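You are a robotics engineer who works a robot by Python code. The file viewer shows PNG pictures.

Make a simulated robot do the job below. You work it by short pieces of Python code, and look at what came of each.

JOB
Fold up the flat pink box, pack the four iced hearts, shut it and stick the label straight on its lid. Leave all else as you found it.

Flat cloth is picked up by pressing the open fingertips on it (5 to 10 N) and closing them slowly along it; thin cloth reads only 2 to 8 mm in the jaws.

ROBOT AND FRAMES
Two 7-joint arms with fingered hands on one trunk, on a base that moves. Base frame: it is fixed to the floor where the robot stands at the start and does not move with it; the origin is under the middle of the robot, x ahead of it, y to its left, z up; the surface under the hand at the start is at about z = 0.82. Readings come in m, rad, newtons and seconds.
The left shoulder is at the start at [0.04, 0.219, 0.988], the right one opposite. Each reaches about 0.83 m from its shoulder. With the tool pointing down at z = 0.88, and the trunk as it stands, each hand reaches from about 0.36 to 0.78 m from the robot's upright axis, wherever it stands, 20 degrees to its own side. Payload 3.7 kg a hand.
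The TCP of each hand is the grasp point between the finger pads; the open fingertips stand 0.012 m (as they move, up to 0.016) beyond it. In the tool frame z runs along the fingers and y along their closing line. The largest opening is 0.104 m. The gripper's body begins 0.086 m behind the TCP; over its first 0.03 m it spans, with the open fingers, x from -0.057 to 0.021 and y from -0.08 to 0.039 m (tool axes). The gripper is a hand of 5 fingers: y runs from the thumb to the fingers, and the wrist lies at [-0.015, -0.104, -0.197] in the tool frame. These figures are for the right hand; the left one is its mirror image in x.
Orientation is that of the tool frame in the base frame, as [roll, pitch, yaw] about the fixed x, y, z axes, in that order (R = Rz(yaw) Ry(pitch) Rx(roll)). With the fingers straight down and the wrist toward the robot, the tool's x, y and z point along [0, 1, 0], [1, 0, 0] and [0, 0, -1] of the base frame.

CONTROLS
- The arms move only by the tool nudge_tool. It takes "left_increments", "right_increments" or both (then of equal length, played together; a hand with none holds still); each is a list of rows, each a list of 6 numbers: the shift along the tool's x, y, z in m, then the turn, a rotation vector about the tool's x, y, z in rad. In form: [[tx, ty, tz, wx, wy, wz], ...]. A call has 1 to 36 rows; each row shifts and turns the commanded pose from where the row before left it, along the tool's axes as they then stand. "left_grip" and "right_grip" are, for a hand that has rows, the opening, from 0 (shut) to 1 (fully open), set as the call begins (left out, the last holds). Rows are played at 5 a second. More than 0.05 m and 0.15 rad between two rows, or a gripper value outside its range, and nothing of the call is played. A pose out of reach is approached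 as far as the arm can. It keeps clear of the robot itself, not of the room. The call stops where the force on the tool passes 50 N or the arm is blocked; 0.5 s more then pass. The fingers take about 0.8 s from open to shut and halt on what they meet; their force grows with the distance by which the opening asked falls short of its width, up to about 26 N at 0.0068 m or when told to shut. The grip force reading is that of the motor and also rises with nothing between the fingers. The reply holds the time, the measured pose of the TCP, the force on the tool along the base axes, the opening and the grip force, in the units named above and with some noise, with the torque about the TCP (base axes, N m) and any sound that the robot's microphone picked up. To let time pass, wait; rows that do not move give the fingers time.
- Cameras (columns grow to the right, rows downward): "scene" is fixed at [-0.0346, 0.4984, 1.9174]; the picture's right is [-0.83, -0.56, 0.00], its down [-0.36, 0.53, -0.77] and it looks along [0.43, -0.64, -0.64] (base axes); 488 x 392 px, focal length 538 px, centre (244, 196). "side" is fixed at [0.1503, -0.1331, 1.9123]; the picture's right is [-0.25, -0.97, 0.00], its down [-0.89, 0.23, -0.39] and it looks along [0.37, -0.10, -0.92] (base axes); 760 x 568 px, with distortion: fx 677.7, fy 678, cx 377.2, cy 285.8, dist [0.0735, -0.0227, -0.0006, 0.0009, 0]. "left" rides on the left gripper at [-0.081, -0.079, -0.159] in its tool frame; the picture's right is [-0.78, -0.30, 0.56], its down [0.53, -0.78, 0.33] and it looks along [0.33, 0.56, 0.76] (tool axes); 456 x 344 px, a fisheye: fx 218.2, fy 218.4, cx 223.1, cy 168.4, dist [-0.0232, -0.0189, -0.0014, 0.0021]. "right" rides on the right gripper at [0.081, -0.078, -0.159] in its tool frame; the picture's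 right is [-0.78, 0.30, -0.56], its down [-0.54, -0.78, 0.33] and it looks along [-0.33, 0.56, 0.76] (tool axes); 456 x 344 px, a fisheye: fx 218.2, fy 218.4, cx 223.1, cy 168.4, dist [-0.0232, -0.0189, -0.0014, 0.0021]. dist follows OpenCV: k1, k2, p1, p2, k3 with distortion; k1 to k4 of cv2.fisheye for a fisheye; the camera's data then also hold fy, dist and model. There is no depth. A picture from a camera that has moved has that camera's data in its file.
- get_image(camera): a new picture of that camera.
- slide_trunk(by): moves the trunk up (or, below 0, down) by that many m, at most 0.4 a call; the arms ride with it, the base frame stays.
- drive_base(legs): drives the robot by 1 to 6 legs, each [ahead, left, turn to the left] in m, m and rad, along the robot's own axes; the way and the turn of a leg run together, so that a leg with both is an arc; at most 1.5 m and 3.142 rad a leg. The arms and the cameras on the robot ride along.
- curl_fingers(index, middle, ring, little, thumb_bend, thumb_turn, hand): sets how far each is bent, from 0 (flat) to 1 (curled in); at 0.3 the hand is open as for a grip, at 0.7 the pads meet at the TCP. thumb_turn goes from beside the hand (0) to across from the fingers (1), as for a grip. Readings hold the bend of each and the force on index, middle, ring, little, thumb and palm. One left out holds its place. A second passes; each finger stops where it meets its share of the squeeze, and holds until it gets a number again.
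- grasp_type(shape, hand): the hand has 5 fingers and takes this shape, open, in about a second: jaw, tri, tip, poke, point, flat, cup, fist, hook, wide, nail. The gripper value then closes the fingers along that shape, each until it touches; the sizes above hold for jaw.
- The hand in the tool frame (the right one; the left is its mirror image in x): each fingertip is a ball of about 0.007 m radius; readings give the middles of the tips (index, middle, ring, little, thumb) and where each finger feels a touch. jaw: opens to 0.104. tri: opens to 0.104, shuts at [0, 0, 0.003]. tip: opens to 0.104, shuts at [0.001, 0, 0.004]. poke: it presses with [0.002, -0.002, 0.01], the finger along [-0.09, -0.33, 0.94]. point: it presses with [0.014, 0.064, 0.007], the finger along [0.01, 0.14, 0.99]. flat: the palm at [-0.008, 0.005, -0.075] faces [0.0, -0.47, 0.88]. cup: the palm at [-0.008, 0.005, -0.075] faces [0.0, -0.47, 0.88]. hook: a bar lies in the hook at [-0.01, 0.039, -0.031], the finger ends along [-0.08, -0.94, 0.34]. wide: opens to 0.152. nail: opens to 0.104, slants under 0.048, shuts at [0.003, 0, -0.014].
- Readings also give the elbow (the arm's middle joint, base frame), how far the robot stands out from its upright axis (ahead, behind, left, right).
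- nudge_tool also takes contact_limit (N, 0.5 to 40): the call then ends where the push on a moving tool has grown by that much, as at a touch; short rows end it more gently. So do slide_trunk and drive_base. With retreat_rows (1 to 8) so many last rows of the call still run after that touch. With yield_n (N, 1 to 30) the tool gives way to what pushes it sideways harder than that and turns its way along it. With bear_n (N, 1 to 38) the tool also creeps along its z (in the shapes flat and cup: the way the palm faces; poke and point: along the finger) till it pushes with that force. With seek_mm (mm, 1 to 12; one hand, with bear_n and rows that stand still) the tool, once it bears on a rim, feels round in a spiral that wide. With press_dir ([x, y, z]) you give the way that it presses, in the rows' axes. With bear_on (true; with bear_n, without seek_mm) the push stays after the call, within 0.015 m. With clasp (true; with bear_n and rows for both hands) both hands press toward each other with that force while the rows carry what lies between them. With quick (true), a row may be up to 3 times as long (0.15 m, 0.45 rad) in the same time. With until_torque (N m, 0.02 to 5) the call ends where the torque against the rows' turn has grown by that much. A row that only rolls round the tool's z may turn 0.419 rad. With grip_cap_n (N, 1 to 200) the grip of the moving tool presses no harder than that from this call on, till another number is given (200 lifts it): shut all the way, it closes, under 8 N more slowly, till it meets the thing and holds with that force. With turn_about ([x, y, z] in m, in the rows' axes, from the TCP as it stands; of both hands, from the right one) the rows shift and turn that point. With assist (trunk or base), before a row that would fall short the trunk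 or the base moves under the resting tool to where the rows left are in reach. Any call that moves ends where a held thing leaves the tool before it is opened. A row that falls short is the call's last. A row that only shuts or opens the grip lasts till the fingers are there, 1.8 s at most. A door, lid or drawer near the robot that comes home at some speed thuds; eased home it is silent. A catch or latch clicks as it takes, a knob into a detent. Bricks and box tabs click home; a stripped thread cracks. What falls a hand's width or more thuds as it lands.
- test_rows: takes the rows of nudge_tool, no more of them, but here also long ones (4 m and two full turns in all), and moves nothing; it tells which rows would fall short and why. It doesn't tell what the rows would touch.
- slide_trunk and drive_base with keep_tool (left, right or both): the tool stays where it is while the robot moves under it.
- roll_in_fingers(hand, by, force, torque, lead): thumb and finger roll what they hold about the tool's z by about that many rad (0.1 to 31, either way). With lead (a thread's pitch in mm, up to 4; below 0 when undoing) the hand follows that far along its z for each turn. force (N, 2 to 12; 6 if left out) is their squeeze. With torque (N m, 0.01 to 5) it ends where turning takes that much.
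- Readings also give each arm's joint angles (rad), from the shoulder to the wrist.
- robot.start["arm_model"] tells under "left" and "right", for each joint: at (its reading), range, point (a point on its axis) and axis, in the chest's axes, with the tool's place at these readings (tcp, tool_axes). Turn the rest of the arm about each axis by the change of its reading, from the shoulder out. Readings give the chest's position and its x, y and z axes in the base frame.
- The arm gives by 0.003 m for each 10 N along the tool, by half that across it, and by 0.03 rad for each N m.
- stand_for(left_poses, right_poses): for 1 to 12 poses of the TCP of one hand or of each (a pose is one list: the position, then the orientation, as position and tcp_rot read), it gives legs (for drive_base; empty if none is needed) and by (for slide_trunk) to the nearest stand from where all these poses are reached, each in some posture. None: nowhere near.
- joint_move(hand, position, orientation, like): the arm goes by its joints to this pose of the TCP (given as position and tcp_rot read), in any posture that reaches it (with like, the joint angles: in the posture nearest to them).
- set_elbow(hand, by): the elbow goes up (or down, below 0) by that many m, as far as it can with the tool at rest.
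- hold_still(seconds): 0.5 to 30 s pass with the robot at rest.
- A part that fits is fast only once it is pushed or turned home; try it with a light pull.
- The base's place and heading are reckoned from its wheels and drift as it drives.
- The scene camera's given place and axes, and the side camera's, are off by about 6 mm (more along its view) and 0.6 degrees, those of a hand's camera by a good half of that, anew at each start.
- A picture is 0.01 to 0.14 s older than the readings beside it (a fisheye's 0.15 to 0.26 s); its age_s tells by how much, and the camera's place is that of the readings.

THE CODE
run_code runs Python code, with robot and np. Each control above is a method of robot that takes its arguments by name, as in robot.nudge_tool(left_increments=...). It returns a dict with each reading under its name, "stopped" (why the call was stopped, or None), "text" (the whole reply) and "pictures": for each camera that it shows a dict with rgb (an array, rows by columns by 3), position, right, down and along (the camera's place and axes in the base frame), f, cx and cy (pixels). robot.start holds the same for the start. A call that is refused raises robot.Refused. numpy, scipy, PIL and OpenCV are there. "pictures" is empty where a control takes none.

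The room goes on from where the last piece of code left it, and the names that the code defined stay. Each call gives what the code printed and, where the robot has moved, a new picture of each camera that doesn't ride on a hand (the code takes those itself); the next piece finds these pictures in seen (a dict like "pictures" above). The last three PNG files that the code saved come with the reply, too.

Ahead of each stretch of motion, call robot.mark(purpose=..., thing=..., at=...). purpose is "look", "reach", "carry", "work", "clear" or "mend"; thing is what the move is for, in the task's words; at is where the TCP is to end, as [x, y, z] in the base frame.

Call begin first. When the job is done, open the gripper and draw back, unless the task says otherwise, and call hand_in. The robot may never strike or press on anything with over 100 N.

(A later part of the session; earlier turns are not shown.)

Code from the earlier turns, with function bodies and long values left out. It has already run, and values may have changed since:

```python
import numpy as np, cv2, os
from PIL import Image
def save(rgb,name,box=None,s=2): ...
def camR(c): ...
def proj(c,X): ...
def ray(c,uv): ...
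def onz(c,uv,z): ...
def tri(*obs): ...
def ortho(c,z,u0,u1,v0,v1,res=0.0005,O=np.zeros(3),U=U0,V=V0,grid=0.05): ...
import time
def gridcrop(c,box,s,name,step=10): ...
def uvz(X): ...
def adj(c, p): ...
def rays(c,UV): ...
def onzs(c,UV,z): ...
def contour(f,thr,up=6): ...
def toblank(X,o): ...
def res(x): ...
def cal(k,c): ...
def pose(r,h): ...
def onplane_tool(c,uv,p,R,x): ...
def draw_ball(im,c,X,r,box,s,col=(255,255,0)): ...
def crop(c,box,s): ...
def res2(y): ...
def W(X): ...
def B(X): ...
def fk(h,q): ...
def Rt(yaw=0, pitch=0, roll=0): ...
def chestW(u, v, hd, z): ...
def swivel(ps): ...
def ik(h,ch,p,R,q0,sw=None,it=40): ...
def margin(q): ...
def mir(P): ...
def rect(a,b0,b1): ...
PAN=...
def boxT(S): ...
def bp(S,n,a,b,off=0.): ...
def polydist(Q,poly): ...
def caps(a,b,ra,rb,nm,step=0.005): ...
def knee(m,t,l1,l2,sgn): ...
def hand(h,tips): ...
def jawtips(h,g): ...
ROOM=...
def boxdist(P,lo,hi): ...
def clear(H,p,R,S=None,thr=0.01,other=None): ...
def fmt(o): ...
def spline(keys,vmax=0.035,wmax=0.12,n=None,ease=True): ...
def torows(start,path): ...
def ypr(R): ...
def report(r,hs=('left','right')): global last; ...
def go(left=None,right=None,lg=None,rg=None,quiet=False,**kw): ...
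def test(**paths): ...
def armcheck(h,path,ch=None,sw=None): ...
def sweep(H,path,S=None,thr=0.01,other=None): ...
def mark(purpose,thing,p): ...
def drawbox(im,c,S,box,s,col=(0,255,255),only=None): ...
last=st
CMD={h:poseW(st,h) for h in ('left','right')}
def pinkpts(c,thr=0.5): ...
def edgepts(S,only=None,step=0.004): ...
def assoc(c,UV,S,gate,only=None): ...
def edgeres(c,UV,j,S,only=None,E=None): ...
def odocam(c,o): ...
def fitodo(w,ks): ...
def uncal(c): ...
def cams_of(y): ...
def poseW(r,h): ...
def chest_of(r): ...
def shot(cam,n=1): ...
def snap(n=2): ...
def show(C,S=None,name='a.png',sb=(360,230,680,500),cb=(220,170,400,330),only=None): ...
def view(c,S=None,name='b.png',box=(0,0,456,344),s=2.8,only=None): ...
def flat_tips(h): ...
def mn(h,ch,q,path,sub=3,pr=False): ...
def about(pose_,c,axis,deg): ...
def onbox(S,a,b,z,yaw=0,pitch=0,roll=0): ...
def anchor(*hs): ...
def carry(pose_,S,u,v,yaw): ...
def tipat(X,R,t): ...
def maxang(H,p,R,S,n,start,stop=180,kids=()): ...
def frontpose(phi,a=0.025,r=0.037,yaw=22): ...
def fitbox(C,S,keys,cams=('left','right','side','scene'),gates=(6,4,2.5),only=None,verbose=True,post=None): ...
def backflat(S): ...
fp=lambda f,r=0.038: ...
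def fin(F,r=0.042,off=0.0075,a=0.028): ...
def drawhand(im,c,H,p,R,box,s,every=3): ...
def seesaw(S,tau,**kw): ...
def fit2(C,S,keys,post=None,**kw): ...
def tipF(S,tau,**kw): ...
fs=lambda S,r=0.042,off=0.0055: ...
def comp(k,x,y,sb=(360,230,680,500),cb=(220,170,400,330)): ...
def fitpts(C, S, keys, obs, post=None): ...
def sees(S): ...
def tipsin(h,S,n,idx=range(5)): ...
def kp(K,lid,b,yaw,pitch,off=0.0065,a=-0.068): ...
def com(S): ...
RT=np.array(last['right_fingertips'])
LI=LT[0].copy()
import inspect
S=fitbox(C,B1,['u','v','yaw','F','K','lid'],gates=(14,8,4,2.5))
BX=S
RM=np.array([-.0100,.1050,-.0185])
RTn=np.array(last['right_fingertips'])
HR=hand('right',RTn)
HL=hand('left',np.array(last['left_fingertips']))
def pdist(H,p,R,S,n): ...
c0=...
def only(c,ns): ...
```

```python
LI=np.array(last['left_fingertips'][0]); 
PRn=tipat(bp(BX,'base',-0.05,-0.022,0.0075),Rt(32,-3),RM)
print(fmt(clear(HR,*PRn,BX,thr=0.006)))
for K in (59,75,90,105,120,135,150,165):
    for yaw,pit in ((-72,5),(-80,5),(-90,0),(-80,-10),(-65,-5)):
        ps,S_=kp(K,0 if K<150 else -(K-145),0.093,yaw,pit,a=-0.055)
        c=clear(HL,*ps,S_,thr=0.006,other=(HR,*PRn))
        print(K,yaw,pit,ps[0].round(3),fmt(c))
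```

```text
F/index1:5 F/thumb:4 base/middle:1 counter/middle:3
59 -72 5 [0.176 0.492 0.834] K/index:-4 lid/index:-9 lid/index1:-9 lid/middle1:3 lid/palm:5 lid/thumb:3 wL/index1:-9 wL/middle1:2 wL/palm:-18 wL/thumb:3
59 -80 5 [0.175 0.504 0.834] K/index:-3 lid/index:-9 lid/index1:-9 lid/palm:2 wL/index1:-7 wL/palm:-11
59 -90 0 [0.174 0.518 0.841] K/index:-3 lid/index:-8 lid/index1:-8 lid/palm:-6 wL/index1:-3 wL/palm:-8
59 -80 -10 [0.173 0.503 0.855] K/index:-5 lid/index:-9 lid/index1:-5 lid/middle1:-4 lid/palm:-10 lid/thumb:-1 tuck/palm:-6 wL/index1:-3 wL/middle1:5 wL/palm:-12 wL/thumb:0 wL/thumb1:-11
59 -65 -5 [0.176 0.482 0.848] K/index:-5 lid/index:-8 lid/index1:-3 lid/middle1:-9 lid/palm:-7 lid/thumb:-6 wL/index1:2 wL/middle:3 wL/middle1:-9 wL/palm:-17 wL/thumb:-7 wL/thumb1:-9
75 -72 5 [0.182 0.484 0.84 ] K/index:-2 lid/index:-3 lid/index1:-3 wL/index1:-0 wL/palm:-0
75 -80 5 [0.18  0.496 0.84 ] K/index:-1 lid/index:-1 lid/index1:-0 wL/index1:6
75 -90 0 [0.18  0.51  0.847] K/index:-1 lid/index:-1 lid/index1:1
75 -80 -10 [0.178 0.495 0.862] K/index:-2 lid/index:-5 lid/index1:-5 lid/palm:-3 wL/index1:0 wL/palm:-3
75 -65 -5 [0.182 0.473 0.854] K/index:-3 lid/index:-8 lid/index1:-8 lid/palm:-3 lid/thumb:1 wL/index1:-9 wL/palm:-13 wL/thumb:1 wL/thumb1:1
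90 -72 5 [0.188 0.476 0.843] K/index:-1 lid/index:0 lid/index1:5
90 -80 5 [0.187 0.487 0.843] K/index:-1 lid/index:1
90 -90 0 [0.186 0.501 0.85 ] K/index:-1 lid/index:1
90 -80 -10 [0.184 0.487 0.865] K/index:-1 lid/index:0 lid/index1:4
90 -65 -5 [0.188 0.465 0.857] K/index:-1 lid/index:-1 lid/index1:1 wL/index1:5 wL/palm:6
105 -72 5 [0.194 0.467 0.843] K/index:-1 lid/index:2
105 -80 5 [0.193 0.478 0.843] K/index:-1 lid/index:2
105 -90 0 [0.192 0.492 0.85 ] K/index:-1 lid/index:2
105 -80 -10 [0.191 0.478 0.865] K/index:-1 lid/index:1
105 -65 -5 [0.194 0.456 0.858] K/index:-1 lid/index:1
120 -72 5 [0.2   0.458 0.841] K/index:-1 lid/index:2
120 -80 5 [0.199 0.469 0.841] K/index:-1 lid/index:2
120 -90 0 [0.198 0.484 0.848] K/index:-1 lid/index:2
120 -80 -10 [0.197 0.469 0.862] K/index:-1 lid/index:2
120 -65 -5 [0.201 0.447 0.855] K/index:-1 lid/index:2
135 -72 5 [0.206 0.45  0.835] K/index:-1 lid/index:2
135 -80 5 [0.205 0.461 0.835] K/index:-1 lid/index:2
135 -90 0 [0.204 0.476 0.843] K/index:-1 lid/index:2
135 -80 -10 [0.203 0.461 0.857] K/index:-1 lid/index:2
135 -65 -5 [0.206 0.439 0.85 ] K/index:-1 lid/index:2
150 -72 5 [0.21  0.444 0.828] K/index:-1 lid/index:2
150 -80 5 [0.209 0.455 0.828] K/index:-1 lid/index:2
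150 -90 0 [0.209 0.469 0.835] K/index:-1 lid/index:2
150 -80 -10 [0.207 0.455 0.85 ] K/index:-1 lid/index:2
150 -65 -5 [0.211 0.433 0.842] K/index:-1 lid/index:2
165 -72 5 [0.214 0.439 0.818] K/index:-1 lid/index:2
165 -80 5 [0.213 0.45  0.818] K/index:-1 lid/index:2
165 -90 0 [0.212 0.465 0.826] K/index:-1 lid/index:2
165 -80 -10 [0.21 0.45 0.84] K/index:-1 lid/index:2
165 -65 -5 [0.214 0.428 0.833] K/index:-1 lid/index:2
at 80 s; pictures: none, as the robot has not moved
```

```python
def cat(*ps): return [q for p in ps for q in p]
def still(ps,n): return [ps]*n
pR0=CMD['right']; pL0=CMD['left']
tip0=pR0[0]+pR0[1]@RM
Rn=Rt(32,-5.3,0); Xn=bp(BX,'base',-0.05,-0.022,0); Xn[2]=tip0[2]
PRn=tipat(Xn,Rn,RM)
up=lambda ps,dz,dx=(0,0): (ps[0]+[dx[0],dx[1],dz],ps[1])
mid=tipat(0.5*(tip0+Xn)+[0,0,0.022],Rt(27,-6),RM)
pR=spline([pR0,up(pR0,0.012),mid,up(PRn,0.011),PRn],vmax=0.03)
a_=-0.055
k0=kp(59,0,0.093,-84,4,off=0.03,a=a_-0.012)[0]
pL1=spline([pL0,k0],n=len(pR))
ks=[kp(K,0,0.093,y,p_,a=a_)[0] for K,y,p_ in ((72,-85,4),(90,-83,3),(105,-82,2),(120,-80,1),(135,-80,0),(150,-80,-2),(168,-80,-4))]
pL2=spline([k0]+ks,vmax=0.012)
print(len(pR),len(pL2))
print(sweep(HR,pR,BX,thr=0.006)); print(sweep(HL,pL1,BX,thr=0.006))
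pathL=cat(pL1,pL2); pathR=cat(pR,still(pR[-1],len(pL2)))
test(left=pathL,right=pathR)
```

```text
6 10
clear(6 rows): F/index:3@5 F/index1:-1@5 F/little:-1@5 F/middle1:2@5 F/ring1:3@5 F/thumb:-3@5 base/index:-5@5 base/middle:-7@5 base/ring:-5@5 counter/index:-3@5 counter/middle:-9@5 counter/ring:-3@5 eFL/thumb:2@5
None
clear(6 rows): 
None
test: every row is in reach
left fingertips at the last pose, as now bent (base frame): [[0.364, -0.4, 0.836], [0.393, -0.316, 0.887], [0.408, -0.314, 0.893], [0.419, -0.315, 0.897], [0.369, -0.356, 0.861]]
right fingertips at the last pose, as now bent (base frame): [[0.32, -0.399, 0.822], [0.336, -0.417, 0.816], [0.334, -0.441, 0.821], [0.319, -0.469, 0.832], [0.276, -0.383, 0.848]]
at 80 s; pictures: scene, side
```

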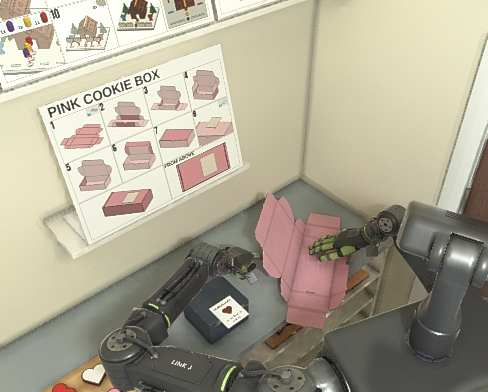

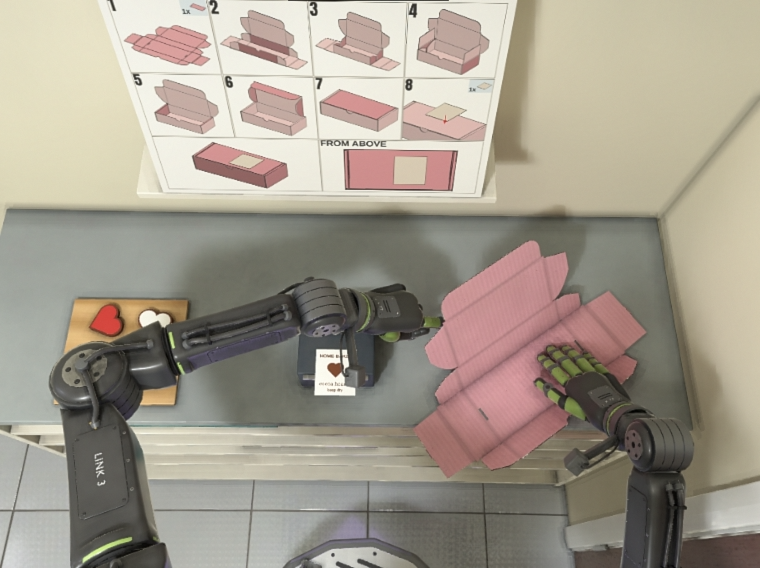

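```python
mid=tipat(0.5*(tip0+Xn)+[0,0,0.030],Rt(27,-6),RM)
pR=spline([pR0,up(pR0,0.018),mid,up(PRn,0.017),PRn],vmax=0.03)
pL1=spline([pL0,k0],n=len(pR))
mark('reach','flat pink box',PRn[0]); r=go(left=pL1,right=pR)
if r['stopped'] is None and r['right_finger forces'][1]>5:
    mark('work','back wall of the pink box',pL2[-1][0]); r=go(left=pL2)
C=snap(); S=fitbox(C,dict(BX,K=160,lid=-15),['u','v','yaw','F','K','lid'],gates=(14,8,4,2.5)); show(C,S)
```

```text
t=82.0 stopped=None
  left p [0.1552 0.517  0.8244] ypr [-83.7   3.9   0.1] dcmd [ 2.3 -1.8  1.4] F [-0.5 -0.2  0.3] w 0.0365 ff [0.1, 0.1, 0.0, 0.0, 0.0, 0.0] elb [-0.232  0.394  1.049] m0.97 sw82
  right p [0.3671 0.3301 0.8092] ypr [31.6 -4.2 -0.1] dcmd [-0.1 -1.8  1.1] F [ 2.2 -2.6  8.3] w 0.0001 ff [0.4, 6.9, 0.9, 0.0, 0.0, 0.0] elb [0.437 0.009 0.875] m0.40 sw31
  > right_touch: [[0.0105, 0.0965, -0.0183], [-0.0104, 0.1102, -0.0199], [-0.0328, 0.0989, -0.0189], -, -] | left joints allow a turn about the tool's z of: [2.269, -3.316] | right joints allow a turn about the tool's z of: [1.92, -3.142]
t=84.5 stopped=None
  left p [0.2098 0.4516 0.8372] ypr [-79.1  -1.9  -0.2] dcmd [-1.3  2.3  7.7] F [-9.4  3.8 11.3] w 0.0366 ff [14.2, 0.0, 0.0, 0.0, 0.0, 0.0] elb [-0.181  0.411  1.059] m0.83 sw82
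  right p [0.366  0.3331 0.8137] ypr [31.5 -3.4  0.1] dcmd [-1.2  1.3  5.6] F [ 2.2 -0.2 11.8] w 0.0001 ff [0.0, 10.8, 0.0, 0.0, 0.0, 0.1] elb [0.435 0.012 0.875] m0.41 sw30
  > left_touch: [[-0.0104, 0.0906, -0.0086], -, -, -, -] | right_touch: [-, [-0.0116, 0.1061, -0.0148], -, -, -] | left joints allow a turn about the tool's z of: [1.92, -3.316]
{'u': 0.3491, 'v': 0.47, 'yaw': 33.7, 'F': 43.9, 'K': 150.3, 'lid': -2.5} med 0.4 {'left': (417, 650), 'right': (276, 329), 'side': (385, 3036), 'scene': (206, 1348)}
at 85 s; pictures: scene, side, a.png
```

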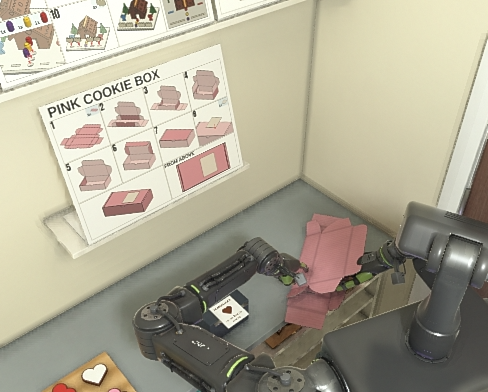

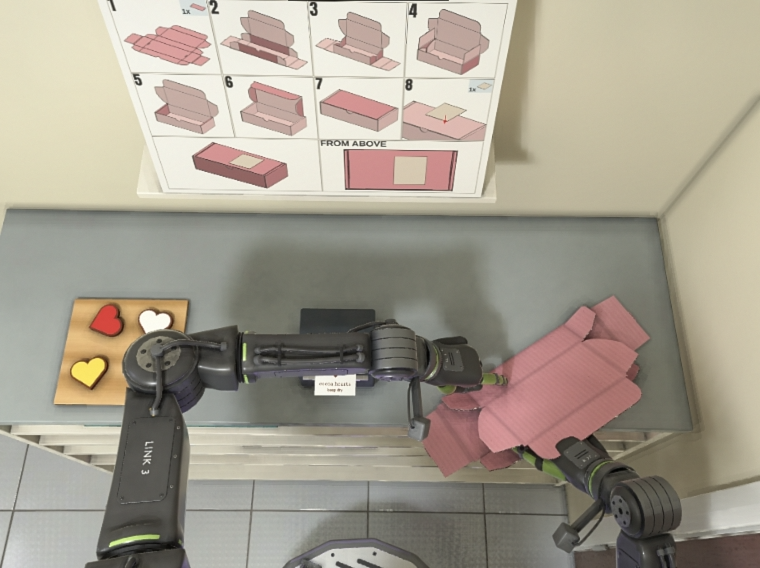

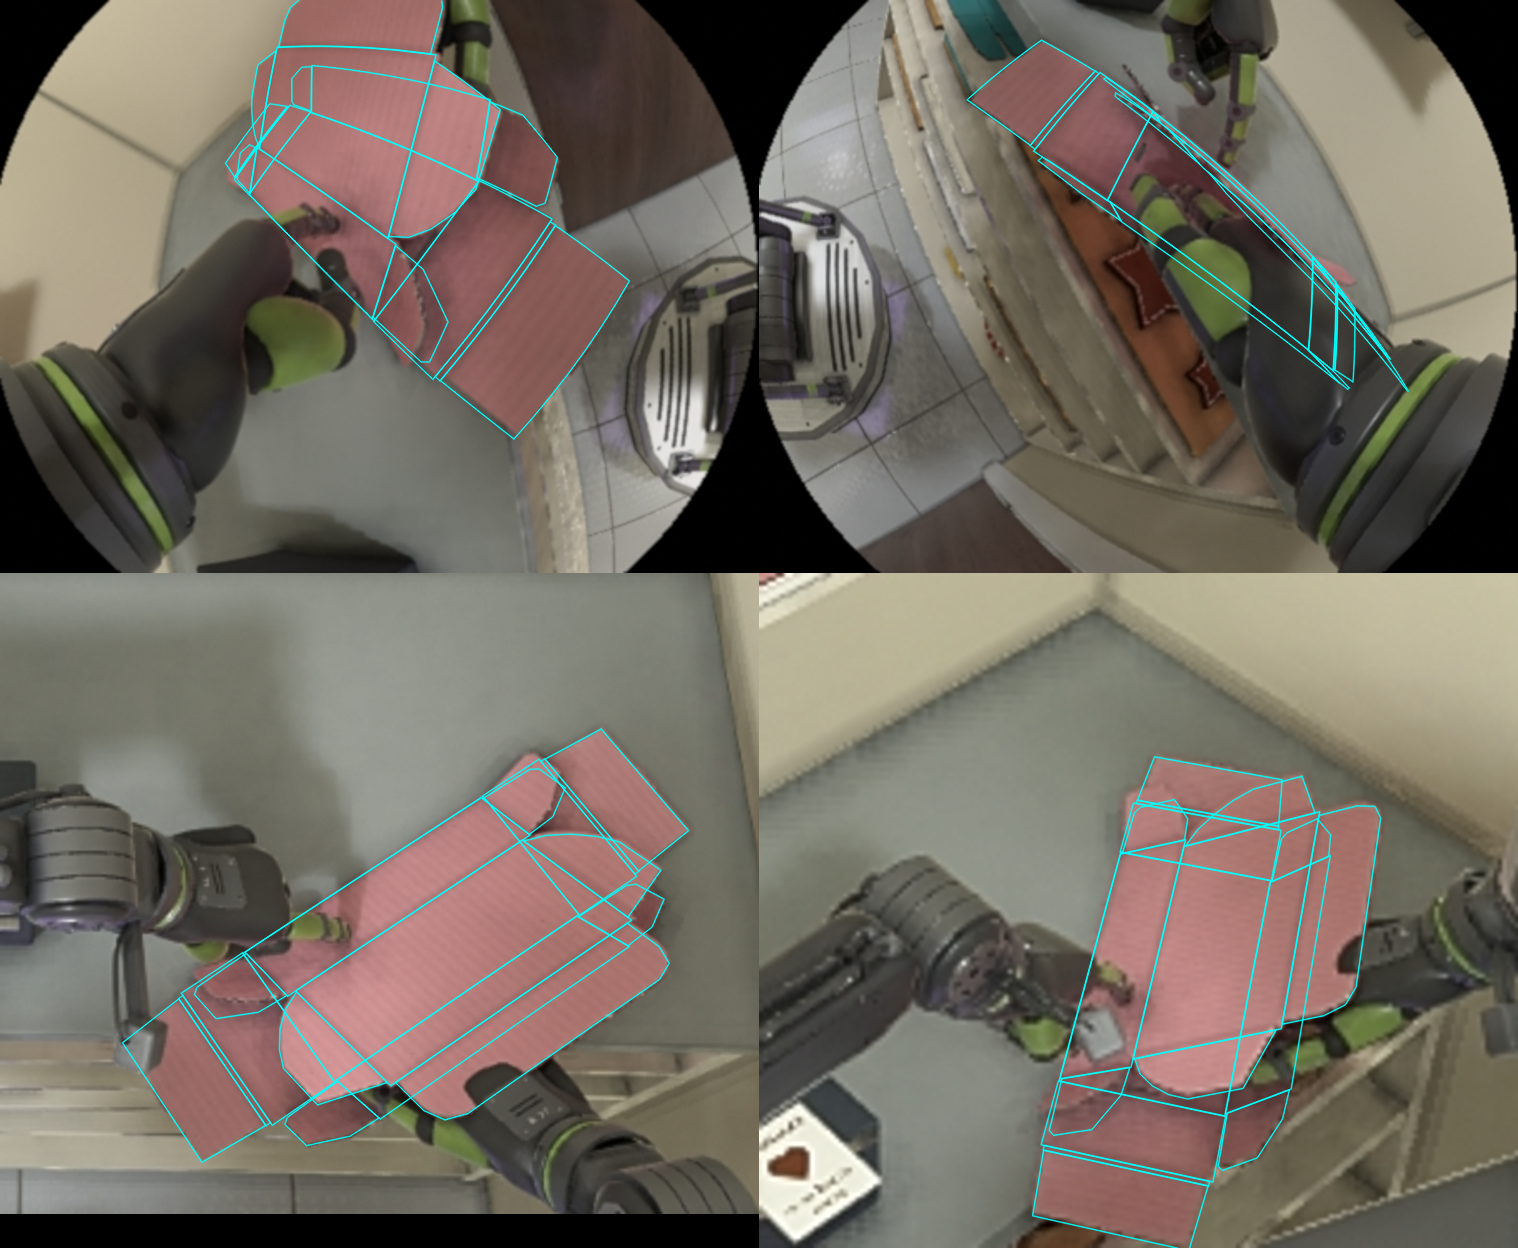

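```python
S2=fitbox(C,dict(S,eKL=-20,eKR=-20,tuck=0),['u','v','yaw','F','K','lid','eKL','eKR','tuck','oL','oR'],gates=(10,6,4,2.5))
show(C,S2)
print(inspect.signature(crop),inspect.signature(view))
Image.fromarray(C['left']['rgb'][100:260,150:370]).resize((1320,960),Image.BICUBIC).save('b.png')
Image.fromarray(C['right']['rgb'][10:150,110:310]).resize((1400,980),Image.BICUBIC).save('c.png')
tipsin('left',S2,'K',[0])
```

```text
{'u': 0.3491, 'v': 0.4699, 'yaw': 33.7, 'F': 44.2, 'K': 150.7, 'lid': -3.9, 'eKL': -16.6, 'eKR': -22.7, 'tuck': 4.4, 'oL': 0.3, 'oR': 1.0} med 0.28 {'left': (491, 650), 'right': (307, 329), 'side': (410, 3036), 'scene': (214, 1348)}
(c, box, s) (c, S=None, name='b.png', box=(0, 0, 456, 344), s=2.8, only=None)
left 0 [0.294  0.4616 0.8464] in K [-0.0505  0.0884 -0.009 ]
at 85 s; pictures: a.png, b.png, c.png
```

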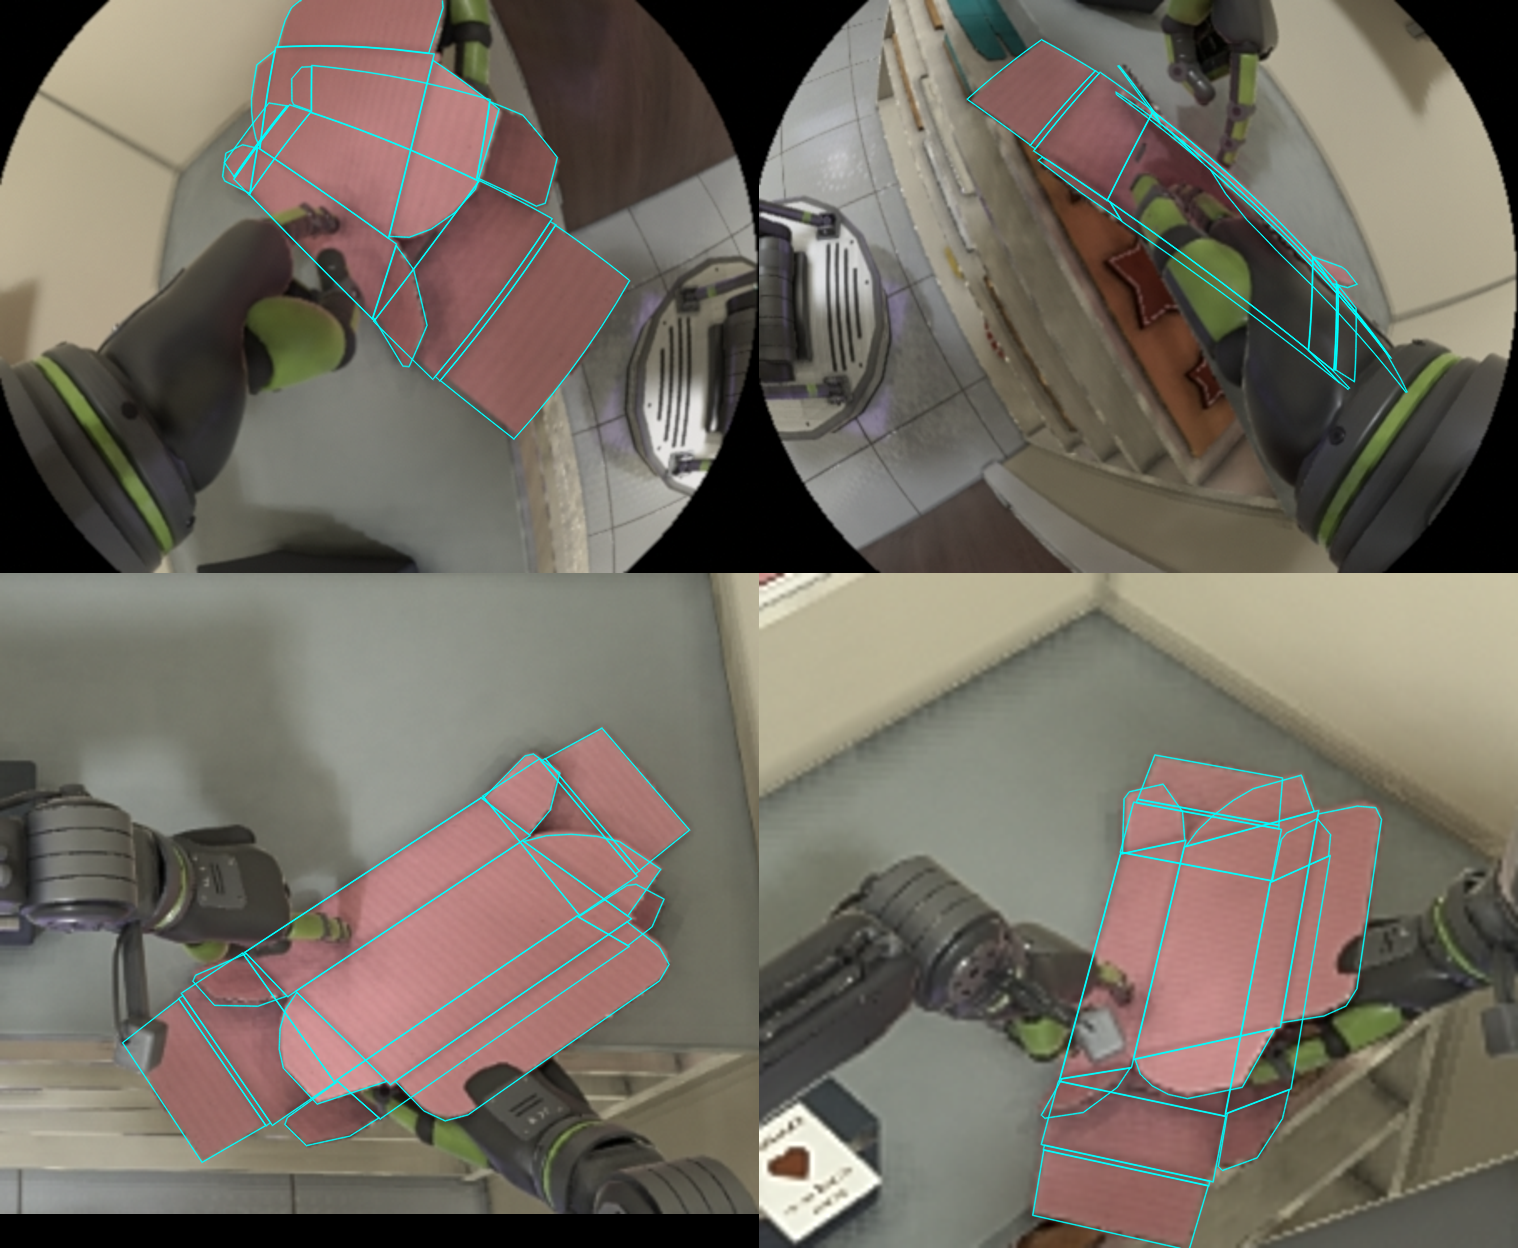

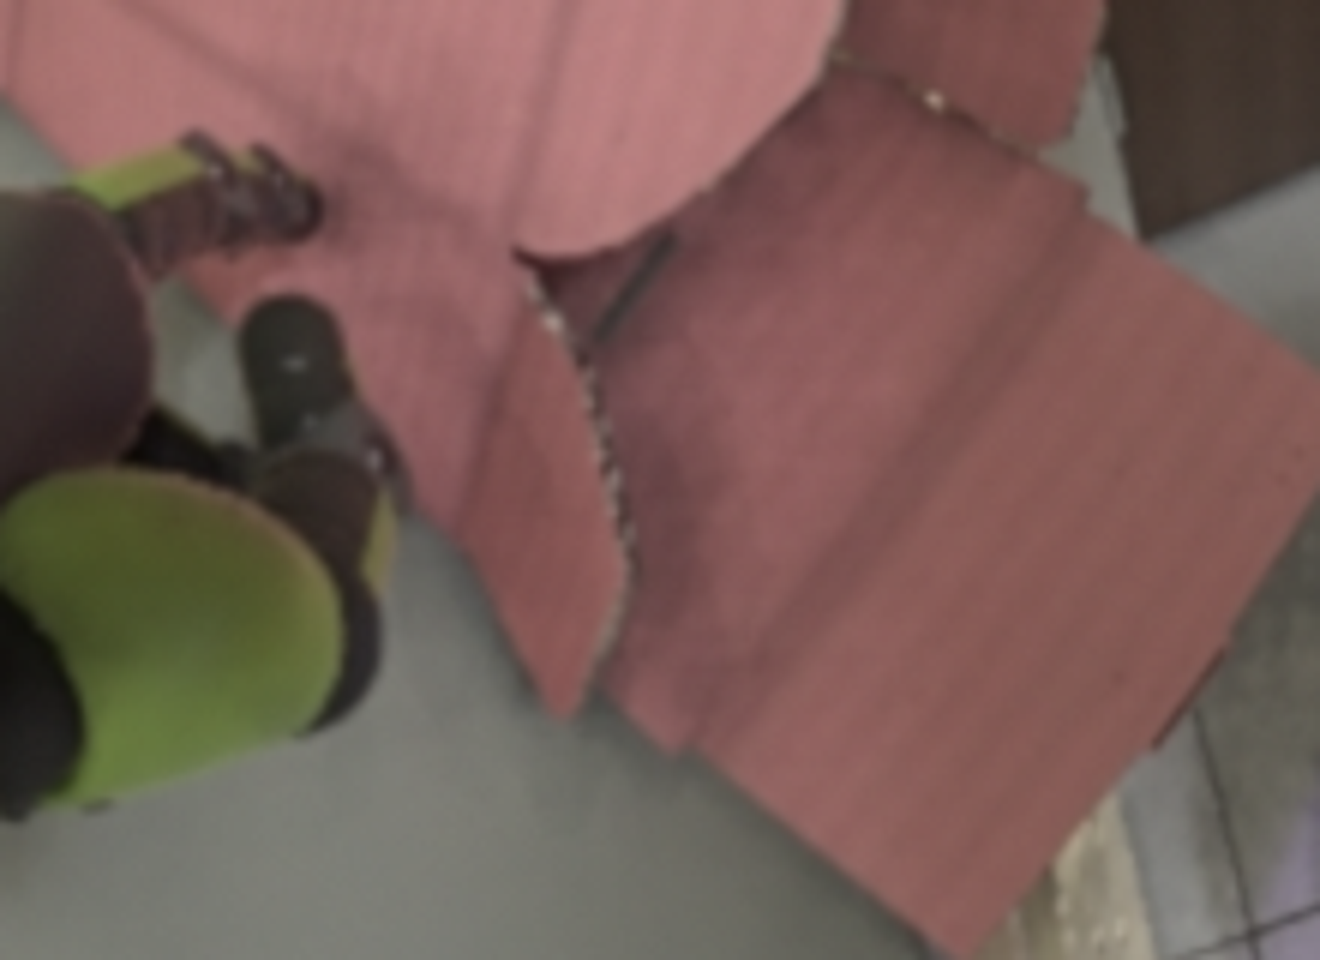

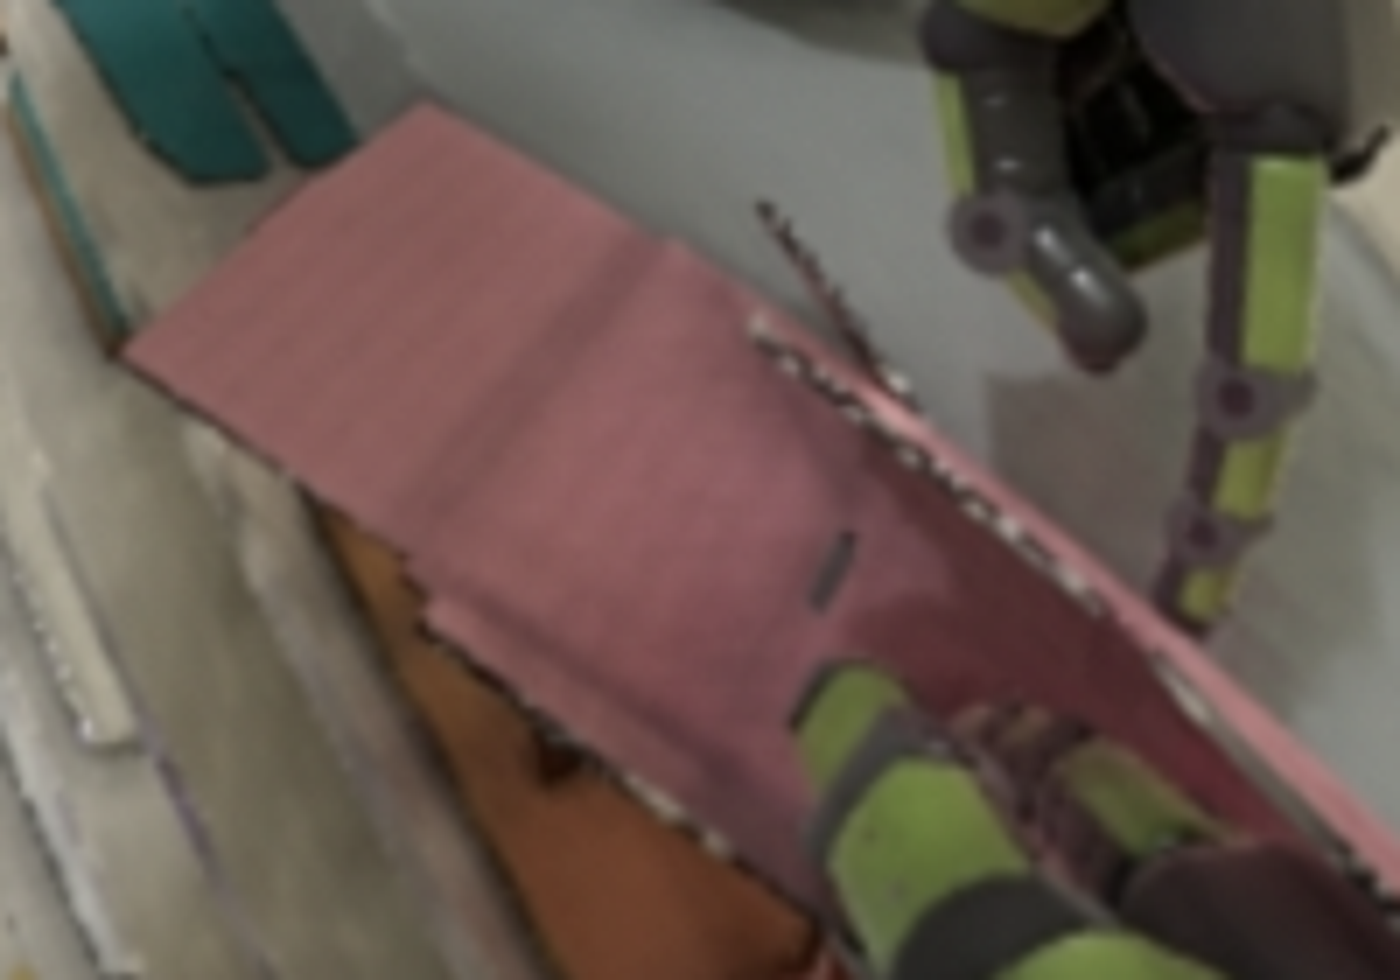

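```python
SK=S2; BX=dict(u=S2['u'],v=S2['v'],yaw=S2['yaw'],F=44,K=80,lid=-1)
print(jawtips('right',0.2)); print(ROOM)
print(PAN['eKL'],PAN['eFL'],PAN['wL'],PAN['oL'],PAN['iL'],PAN['tuck'],sep='\n')
HJ=hand('right',jawtips('right',0.2))
for a in (-0.03,0.0,0.025,0.05):
    for pit in (20,30,40):
        X=bp(BX,'F',a,-0.0515-0.031,0.002)
        R_=Rt(BX['yaw'],pit,0)
        print(a,pit,fmt(clear(HJ,X,R_,BX,thr=0.015)))
```

```text
[[ 0.006   0.0172  0.0038]
 [-0.011   0.0174  0.004 ]
 [-0.0272  0.0184  0.    ]
 [-0.0422  0.0194 -0.0134]
 [ 0.     -0.0182  0.0028]]
{'counter': ([-0.57, 0.397, 0.0], [0.6, 0.8, 0.8195]), 'wallR': ([0.59, -2, 0], [1, 2, 2.5]), 'wallB': ([-2, 0.775, 0], [2, 1, 2.5]), 'ledge': ([-0.24, 0.63, 1.1], [0.26, 0.8, 1.6]), 'disp': ([-0.032, 0.455, 0.8], [0.089, 0.567, 0.893]), 'label': ([-0.003, 0.423, 0.893], [0.062, 0.5, 0.897]), 'board': ([-0.425, 0.425, 0.8], [-0.23, 0.61, 0.832]), 'frame': ([0.572, 0.228, 0], [0.6, 0.31, 2.1])}
('K', (-0.1037, 0), (0, 1), [(-0.1037, 0.1), (-0.126, 0.0985), (-0.1506, 0.084), (-0.1506, 0.058), (-0.146, 0.054), (-0.1037, 0.053)])
('F', (-0.1037, 0), (0, 1), [(-0.1037, -0.053), (-0.146, -0.054), (-0.1506, -0.058), (-0.1506, -0.084), (-0.126, -0.0985), (-0.1037, -0.1)])
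('lid', (-0.097, 0), (0, 1), [(-0.097, 0.197), (-0.1397, 0.182), (-0.1397, 0.146), (-0.133, 0.132), (-0.123, 0.119), (-0.111, 0.1085), (-0.097, 0.102)])
('base', (-0.1055, 0), (0, 1), [(-0.1055, 0.052), (-0.157, 0.052), (-0.157, -0.052), (-0.1055, -0.052)])
('sL', (-0.1606, 0), (0, 1), [(-0.1606, 0.0497), (-0.2095, 0.046), (-0.2095, -0.046), (-0.1606, -0.0497)])
('lid', (0, 0.2003), (1, 0), [(-0.0933, 0.2003), (0.0933, 0.2003), (0.0933, 0.227), (0.088, 0.24), (0.075, 0.2452), (-0.075, 0.2452), (-0.088, 0.24), (-0.0933, 0.227)])
-0.03 20 F/index:8 F/middle:8 F/ring:11 F/thumb:6
-0.03 30 F/index:10 F/middle:10 F/ring:12 F/thumb:9 counter/thumb:13
-0.03 40 F/index:11 F/little:15 F/middle:11 F/ring:13 F/thumb:9 counter/thumb:10
0.0 20 F/index:8 F/middle:8 F/ring:11 F/thumb:6 counter/thumb:8
0.0 30 F/index:10 F/middle:10 F/ring:12 F/thumb:9 counter/thumb:5 frame/wrist:8
0.0 40 F/index:11 F/little:15 F/middle:11 F/ring:13 F/thumb:9 counter/thumb:3 frame/wrist:-2
0.025 20 F/index:8 F/middle:8 F/ring:11 F/thumb:6 counter/thumb:8 frame/wrist:-0
0.025 30 F/index:10 F/middle:10 F/ring:12 F/thumb:9 counter/thumb:5 frame/wrist:-13 wallR/wrist:5
0.025 40 F/index:11 F/little:15 F/middle:11 F/ring:13 F/thumb:9 counter/thumb:3 frame/flange:14 frame/wrist:-23 wallR/wrist:-5
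0.05 20 F/index:8 F/middle:8 F/ring:11 F/thumb:6 counter/thumb:8 frame/wrist:-21 wallR/wrist:-3
0.05 30 F/index:10 F/middle:10 F/ring:12 F/thumb:9 counter/thumb:5 frame/flange:2 frame/wrist:-34 wallR/wrist:-16
0.05 40 F/index:11 F/little:15 F/middle:11 F/ring:13 F/thumb:9 counter/thumb:3 frame/flange:-7 frame/wrist:-44 wallR/flange:11 wallR/wrist:-26
at 85 s; pictures: none, as the robot has not moved
```

```python
HJ0=hand('right',jawtips('right',0.0))
LI=np.array([-0.0117,0.083,-0.0119]); ltips=np.array([[-0.0117, 0.083, -0.0119], [0.01, -0.0069, -0.0574], [0.0254, -0.0102, -0.0631], [0.0354, -0.009, -0.0667], [-0.0109, 0.0366, -0.0339]]); HL=hand('left',ltips)
def subH(H,keep): 
    return (H[0][keep],H[1][keep],H[2][keep])
def notip(H,tips,r=0.016):
    d=np.min(np.linalg.norm(H[0][:,None]-np.atleast_2d(tips)[None],axis=2),axis=1); return subH(H,d>r)
HLn=notip(HL,LI)
def minclear(H,p,R,S,other=None,thr=0.03):
    c=clear(H,p,R,S,thr=thr,other=other); 
    if not c: return thr,None
    k=min(c,key=c.get); return c[k],k
B2=dict(u=.345,v=.445,yaw=24,F=90,K=80,lid=-1)
def holdF(S,a,h=0.031): return (bp(S,'F',a,-0.0515-h,0),Rt(S['yaw'],90-S['F'],0))
t0=time.time()
for ah in (0.005,):
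  hp=holdF(B2,ah)
  for e,sg in (('eKL',1),('eFL',-1)):
    for ang in (0,45,90,130,165):
        S_=dict(B2); S_[e]=ang; X=bp(S_,e,-0.1037-0.034,sg*0.075,-0.008); out=[]
        for yaw in range(-130,-19,15):
            for pit in (-40,-25,-10,5):
                for roll in (-30,0,30):
                    ps=tipat(X,Rt(B2['yaw']+yaw,pit,roll),LI); m,k=minclear(HLn,*ps,S_,other=(HJ0,*hp))
                    out.append((round(m*1000),yaw,pit,roll,k))
        out.sort(key=lambda o:(-min(o[0],5),abs(o[1]+90)+abs(o[2]+10)+abs(o[3])))
        print(e,ang,out[:5])
print(time.time()-t0)
```

```text
eKL 0 [(7, -100, -25, 30, ('eKL', 'index')), (7, -85, -40, 30, ('eKL', 'index')), (10, -130, -10, 30, ('eKL', 'index')), (7, -115, -25, 30, ('eKL', 'index')), (7, -70, -40, 30, ('eKL', 'index'))]
eKL 45 [(6, -100, -10, 0, ('eKL', 'index')), (7, -85, 5, 0, ('eKL', 'index')), (6, -115, -10, 0, ('eKL', 'index')), (9, -100, 5, 0, ('disp', 'little')), (5, -70, 5, 0, ('eKL', 'index'))]
eKL 90 [(8, -85, -10, 0, ('eKL', 'index')), (13, -85, 5, 0, ('eKL', 'index')), (8, -70, -10, 0, ('eKL', 'index')), (12, -100, 5, 0, ('eKL', 'index')), (8, -85, -10, -30, ('eKL', 'index'))]
eKL 130 [(5, -85, 5, 0, ('wL', 'palm')), (13, -85, -10, -30, ('eKL', 'index')), (13, -70, 5, 0, ('eKL', 'index')), (10, -55, -10, 0, ('eKL', 'index')), (6, -100, -10, -30, ('wL', 'little1'))]
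eKL 165 [(10, -85, -25, -30, ('other', 'cam')), (14, -70, -10, -30, ('eKL', 'index')), (12, -55, 5, 0, ('eKL', 'index')), (15, -70, 5, -30, ('eKL', 'index')), (5, -40, -25, 0, ('wL', 'palm'))]
eFL 0 [(10, -85, -10, -30, ('eFL', 'index')), (5, -70, 5, 0, ('eFL', 'index')), (5, -55, -10, 0, ('eFL', 'index')), (8, -100, -10, -30, ('eFL', 'index')), (10, -85, -25, -30, ('eFL', 'index'))]
eFL 45 [(7, -85, -10, 0, ('eFL', 'index')), (5, -100, -10, 0, ('eFL', 'index')), (10, -85, 5, 0, ('eFL', 'index')), (8, -70, -10, 0, ('eFL', 'index')), (7, -100, 5, 0, ('eFL', 'index'))]
eFL 90 [(8, -85, -10, 0, ('eFL', 'index')), (8, -100, -10, 0, ('eFL', 'index')), (13, -85, 5, 0, ('eFL', 'index')), (8, -70, -10, 0, ('eFL', 'index')), (12, -100, 5, 0, ('eFL', 'index'))]
eFL 130 [(6, -85, -10, 0, ('eFL', 'index')), (7, -100, -10, 0, ('eFL', 'index')), (9, -85, 5, 0, ('eFL', 'index')), (10, -100, 5, 0, ('eKL', 'little1')), (6, -85, -10, 30, ('wL', 'palm'))]
eFL 165 [(5, -115, -10, 0, ('eFL', 'index')), (5, -100, 5, 0, ('eFL', 'index')), (6, -85, -10, 30, ('wL', 'palm')), (8, -70, -10, 30, ('eFL', 'index')), (10, -70, -25, 30, ('eFL', 'index'))]
5.359167814254761
at 85 s; pictures: none, as the robot has not moved
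```

```python
def earp(S,e,ang,yaw,pit,roll,off=0.008,r=0.034,h=0.075):
    S_=dict(S); S_[e]=ang; sa=-1 if e[-1]=='L' else 1; sg=1 if e[1]=='K' else -1
    return tipat(bp(S_,e,sa*(0.1037+r),sg*h,-off),Rt(S['yaw']+yaw,pit,roll),LI)
anchor('left')
kk=[kp(K,0,0.092,y,p_,a=a__,off=o)[0] for K,y,p_,a__,o in ((135,-80,0,-0.056,0.008),(110,-80,2,-0.06,0.008),(88,-80,3,-0.066,0.008),(75,-80,3,-0.08,0.012))]
Lw=earp(BX,'eKL',0,-115,0,10,off=0.028)
pL=spline([CMD['left']]+kk+[Lw],vmax=0.018)
aP=0.0
Rp_=Rt(BX['yaw'],28,0); Pp=bp(BX,'F',aP,-0.0515-0.031,0.002); pre=(Pp-Rp_[:,2]*0.045,Rp_)
pR0=CMD['right']
pRb=spline([pR0,up(pR0,0.025),(0.5*(pR0[0]+pre[0])+[0,0,0.028],Rt(33,9)),pre],vmax=0.03)
print(len(pL),len(pRb))
nw=6
pR=cat(still(pR0,nw),pRb); pL=cat(pL,still(pL[-1],len(pR)-len(pL)))
sweep(HR,pRb,BX,thr=0.008); sweep(HL,pL[5:],BX,thr=0.008)
for g in (1,0.6,0.2): print(fmt(clear(hand('right',jawtips('right',g)),*pre,BX,thr=0.02)))
armcheck('right',pRb); armcheck('left',pL)
```

```text
9 7
clear(7 rows): base/middle:5@0 counter/middle:6@0 frame/wrist:-2@6
clear(8 rows): disp/little:-7@3 disp/little1:5@3 disp/middle:-1@3 disp/palm:-2@3 disp/ring:-7@3 disp/thumb:-3@3 disp/thumb1:-17@3 label/thumb1:1@3
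frame/wrist:-2 wallR/wrist:16
frame/wrist:-2 wallR/wrist:16
F/thumb:19 frame/wrist:-2 wallR/wrist:16
right ik err 0.000 margin 0.33 elbow u max 0.455 [ 0.24  0.52  0.03  1.85  1.34 -1.21 -0.74]
left ik err 0.000 margin 0.77 elbow u max -0.184 [ 1.13  0.81 -1.38  1.73  1.57 -0.89 -0.24]
at 85 s; pictures: none, as the robot has not moved
```

```python
kk=[kp(K,0,0.092,y,p_,a=a__,off=o)[0] for K,y,p_,a__,o in ((135,-80,-2,-0.056,0.008),(110,-80,-4,-0.06,0.008),(88,-80,-8,-0.066,0.008),(75,-79,-13,-0.08,0.012))]
for cand in ((-110,-22,20),(-105,-25,25),(-115,-20,15),(-110,-28,15)):
    Lw=earp(BX,'eKL',0,*cand,off=0.026); print(cand,fmt(clear(HL,*Lw,BX,thr=0.02)))
    l2=earp(B2,'eKL',0,cand[0]+8,*cand[1:]); print('     ',fmt(clear(HL,*l2,B2,thr=0.015)))
Rp_=Rt(BX['yaw'],25,0); Pp=bp(BX,'F',-0.004,-0.0515-0.031,0.002); pre=(Pp+[-0.002,0.0,0.042],Rp_)
for g in (1,0.6,0.2): print(fmt(clear(hand('right',jawtips('right',g)),*pre,BX,thr=0.02)))
print(fmt(clear(HR,*pre,BX,thr=0.02)))
```

```text
(-110, -22, 20) counter/index:13 disp/little:14 disp/little1:16 disp/middle:20 disp/ring:14 disp/ring1:17 disp/thumb:13 disp/thumb1:11 eKL/index:18
      eKL/index:0
(-105, -25, 25) counter/index:13 disp/little:11 disp/little1:13 disp/middle:19 disp/ring:12 disp/ring1:15 disp/thumb:13 disp/thumb1:11 eKL/index:18
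      eKL/index:0
(-115, -20, 15) counter/index:13 disp/little:18 disp/little1:19 disp/ring:17 disp/ring1:19 disp/thumb:12 disp/thumb1:10 eKL/index:18
      disp/thumb1:15 eKL/index:0 eKL/index1:15
(-110, -28, 15) counter/index:13 eKL/index:18
      eKL/index:0 eKL/index1:13 wL/index:12 wL/index1:11 wL/palm:13
frame/wrist:19
F/thumb:14 frame/wrist:19
F/thumb:12 frame/wrist:19
frame/wrist:19
at 85 s; pictures: none, as the robot has not moved
```

```python
Lw=earp(BX,'eKL',0,-110,-27,15,off=0.026)
pL=spline([CMD['left']]+kk+[Lw],vmax=0.017)
pRb=spline([pR0,up(pR0,0.025),(0.5*(pR0[0]+pre[0])+[0,0,0.026],Rt(33,8)),pre],vmax=0.03)
nw=6
pR=cat(still(pR0,nw),pRb); pL=cat(pL,still(pL[-1],len(pR)-len(pL)))
sweep(HR,pRb,BX,thr=0.008); sweep(HL,pL[4:],BX,thr=0.008)
mark('clear','back wall of the pink box',Lw[0]); r=go(left=pL,right=pR)
C=snap(); S=fitbox(C,dict(BX,eKL=0,eKR=0),['u','v','yaw','F','K','lid','eKL','eKR','tuck'],gates=(16,10,6,4,2.5)); show(C,S)
```

```text
clear(7 rows): base/middle:3@0 counter/middle:5@0
clear(9 rows): K/index:6@0 lid/index:4@0 lid/index1:4@0 wL/index:6@0 wL/index1:5@0 wL/palm:7@0
t=88.3 stopped=None
  left p [0.1082 0.4587 0.8589] ypr [-76.3 -27.5  15.2] dcmd [ 0.1 -1.4 -3.4] F [-0.7 -0.7  0.9] w 0.0366 ff [0.2, 0.0, 0.0, 0.1, 0.0, 0.0] elb [-0.185  0.416  1.092] m0.63 sw85
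  right p [0.3853 0.4084 0.8837] ypr [33.5 24.7 -0.3] dcmd [ 1.4  0.9 -1.8] F [-0.2  0.1 -0.2] w 0.0001 ff [0.1, 0.0, 0.0, 0.1, 0.0, 0.0] elb [0.42  0.032 0.87 ] m0.64 sw20
  > left joints allow a turn about the tool's z of: [1.222, -2.793] | right joints allow a turn about the tool's z of: [1.571, -2.967]
{'u': 0.3499, 'v': 0.4643, 'yaw': 34.5, 'F': 43.3, 'K': 72.4, 'lid': -1.2, 'eKL': -5.9, 'eKR': -5.6, 'tuck': -1.3} med 0.37 {'left': (378, 600), 'right': (370, 500), 'side': (613, 3278), 'scene': (270, 1372)}
at 88 s; pictures: scene, side, a.png
```

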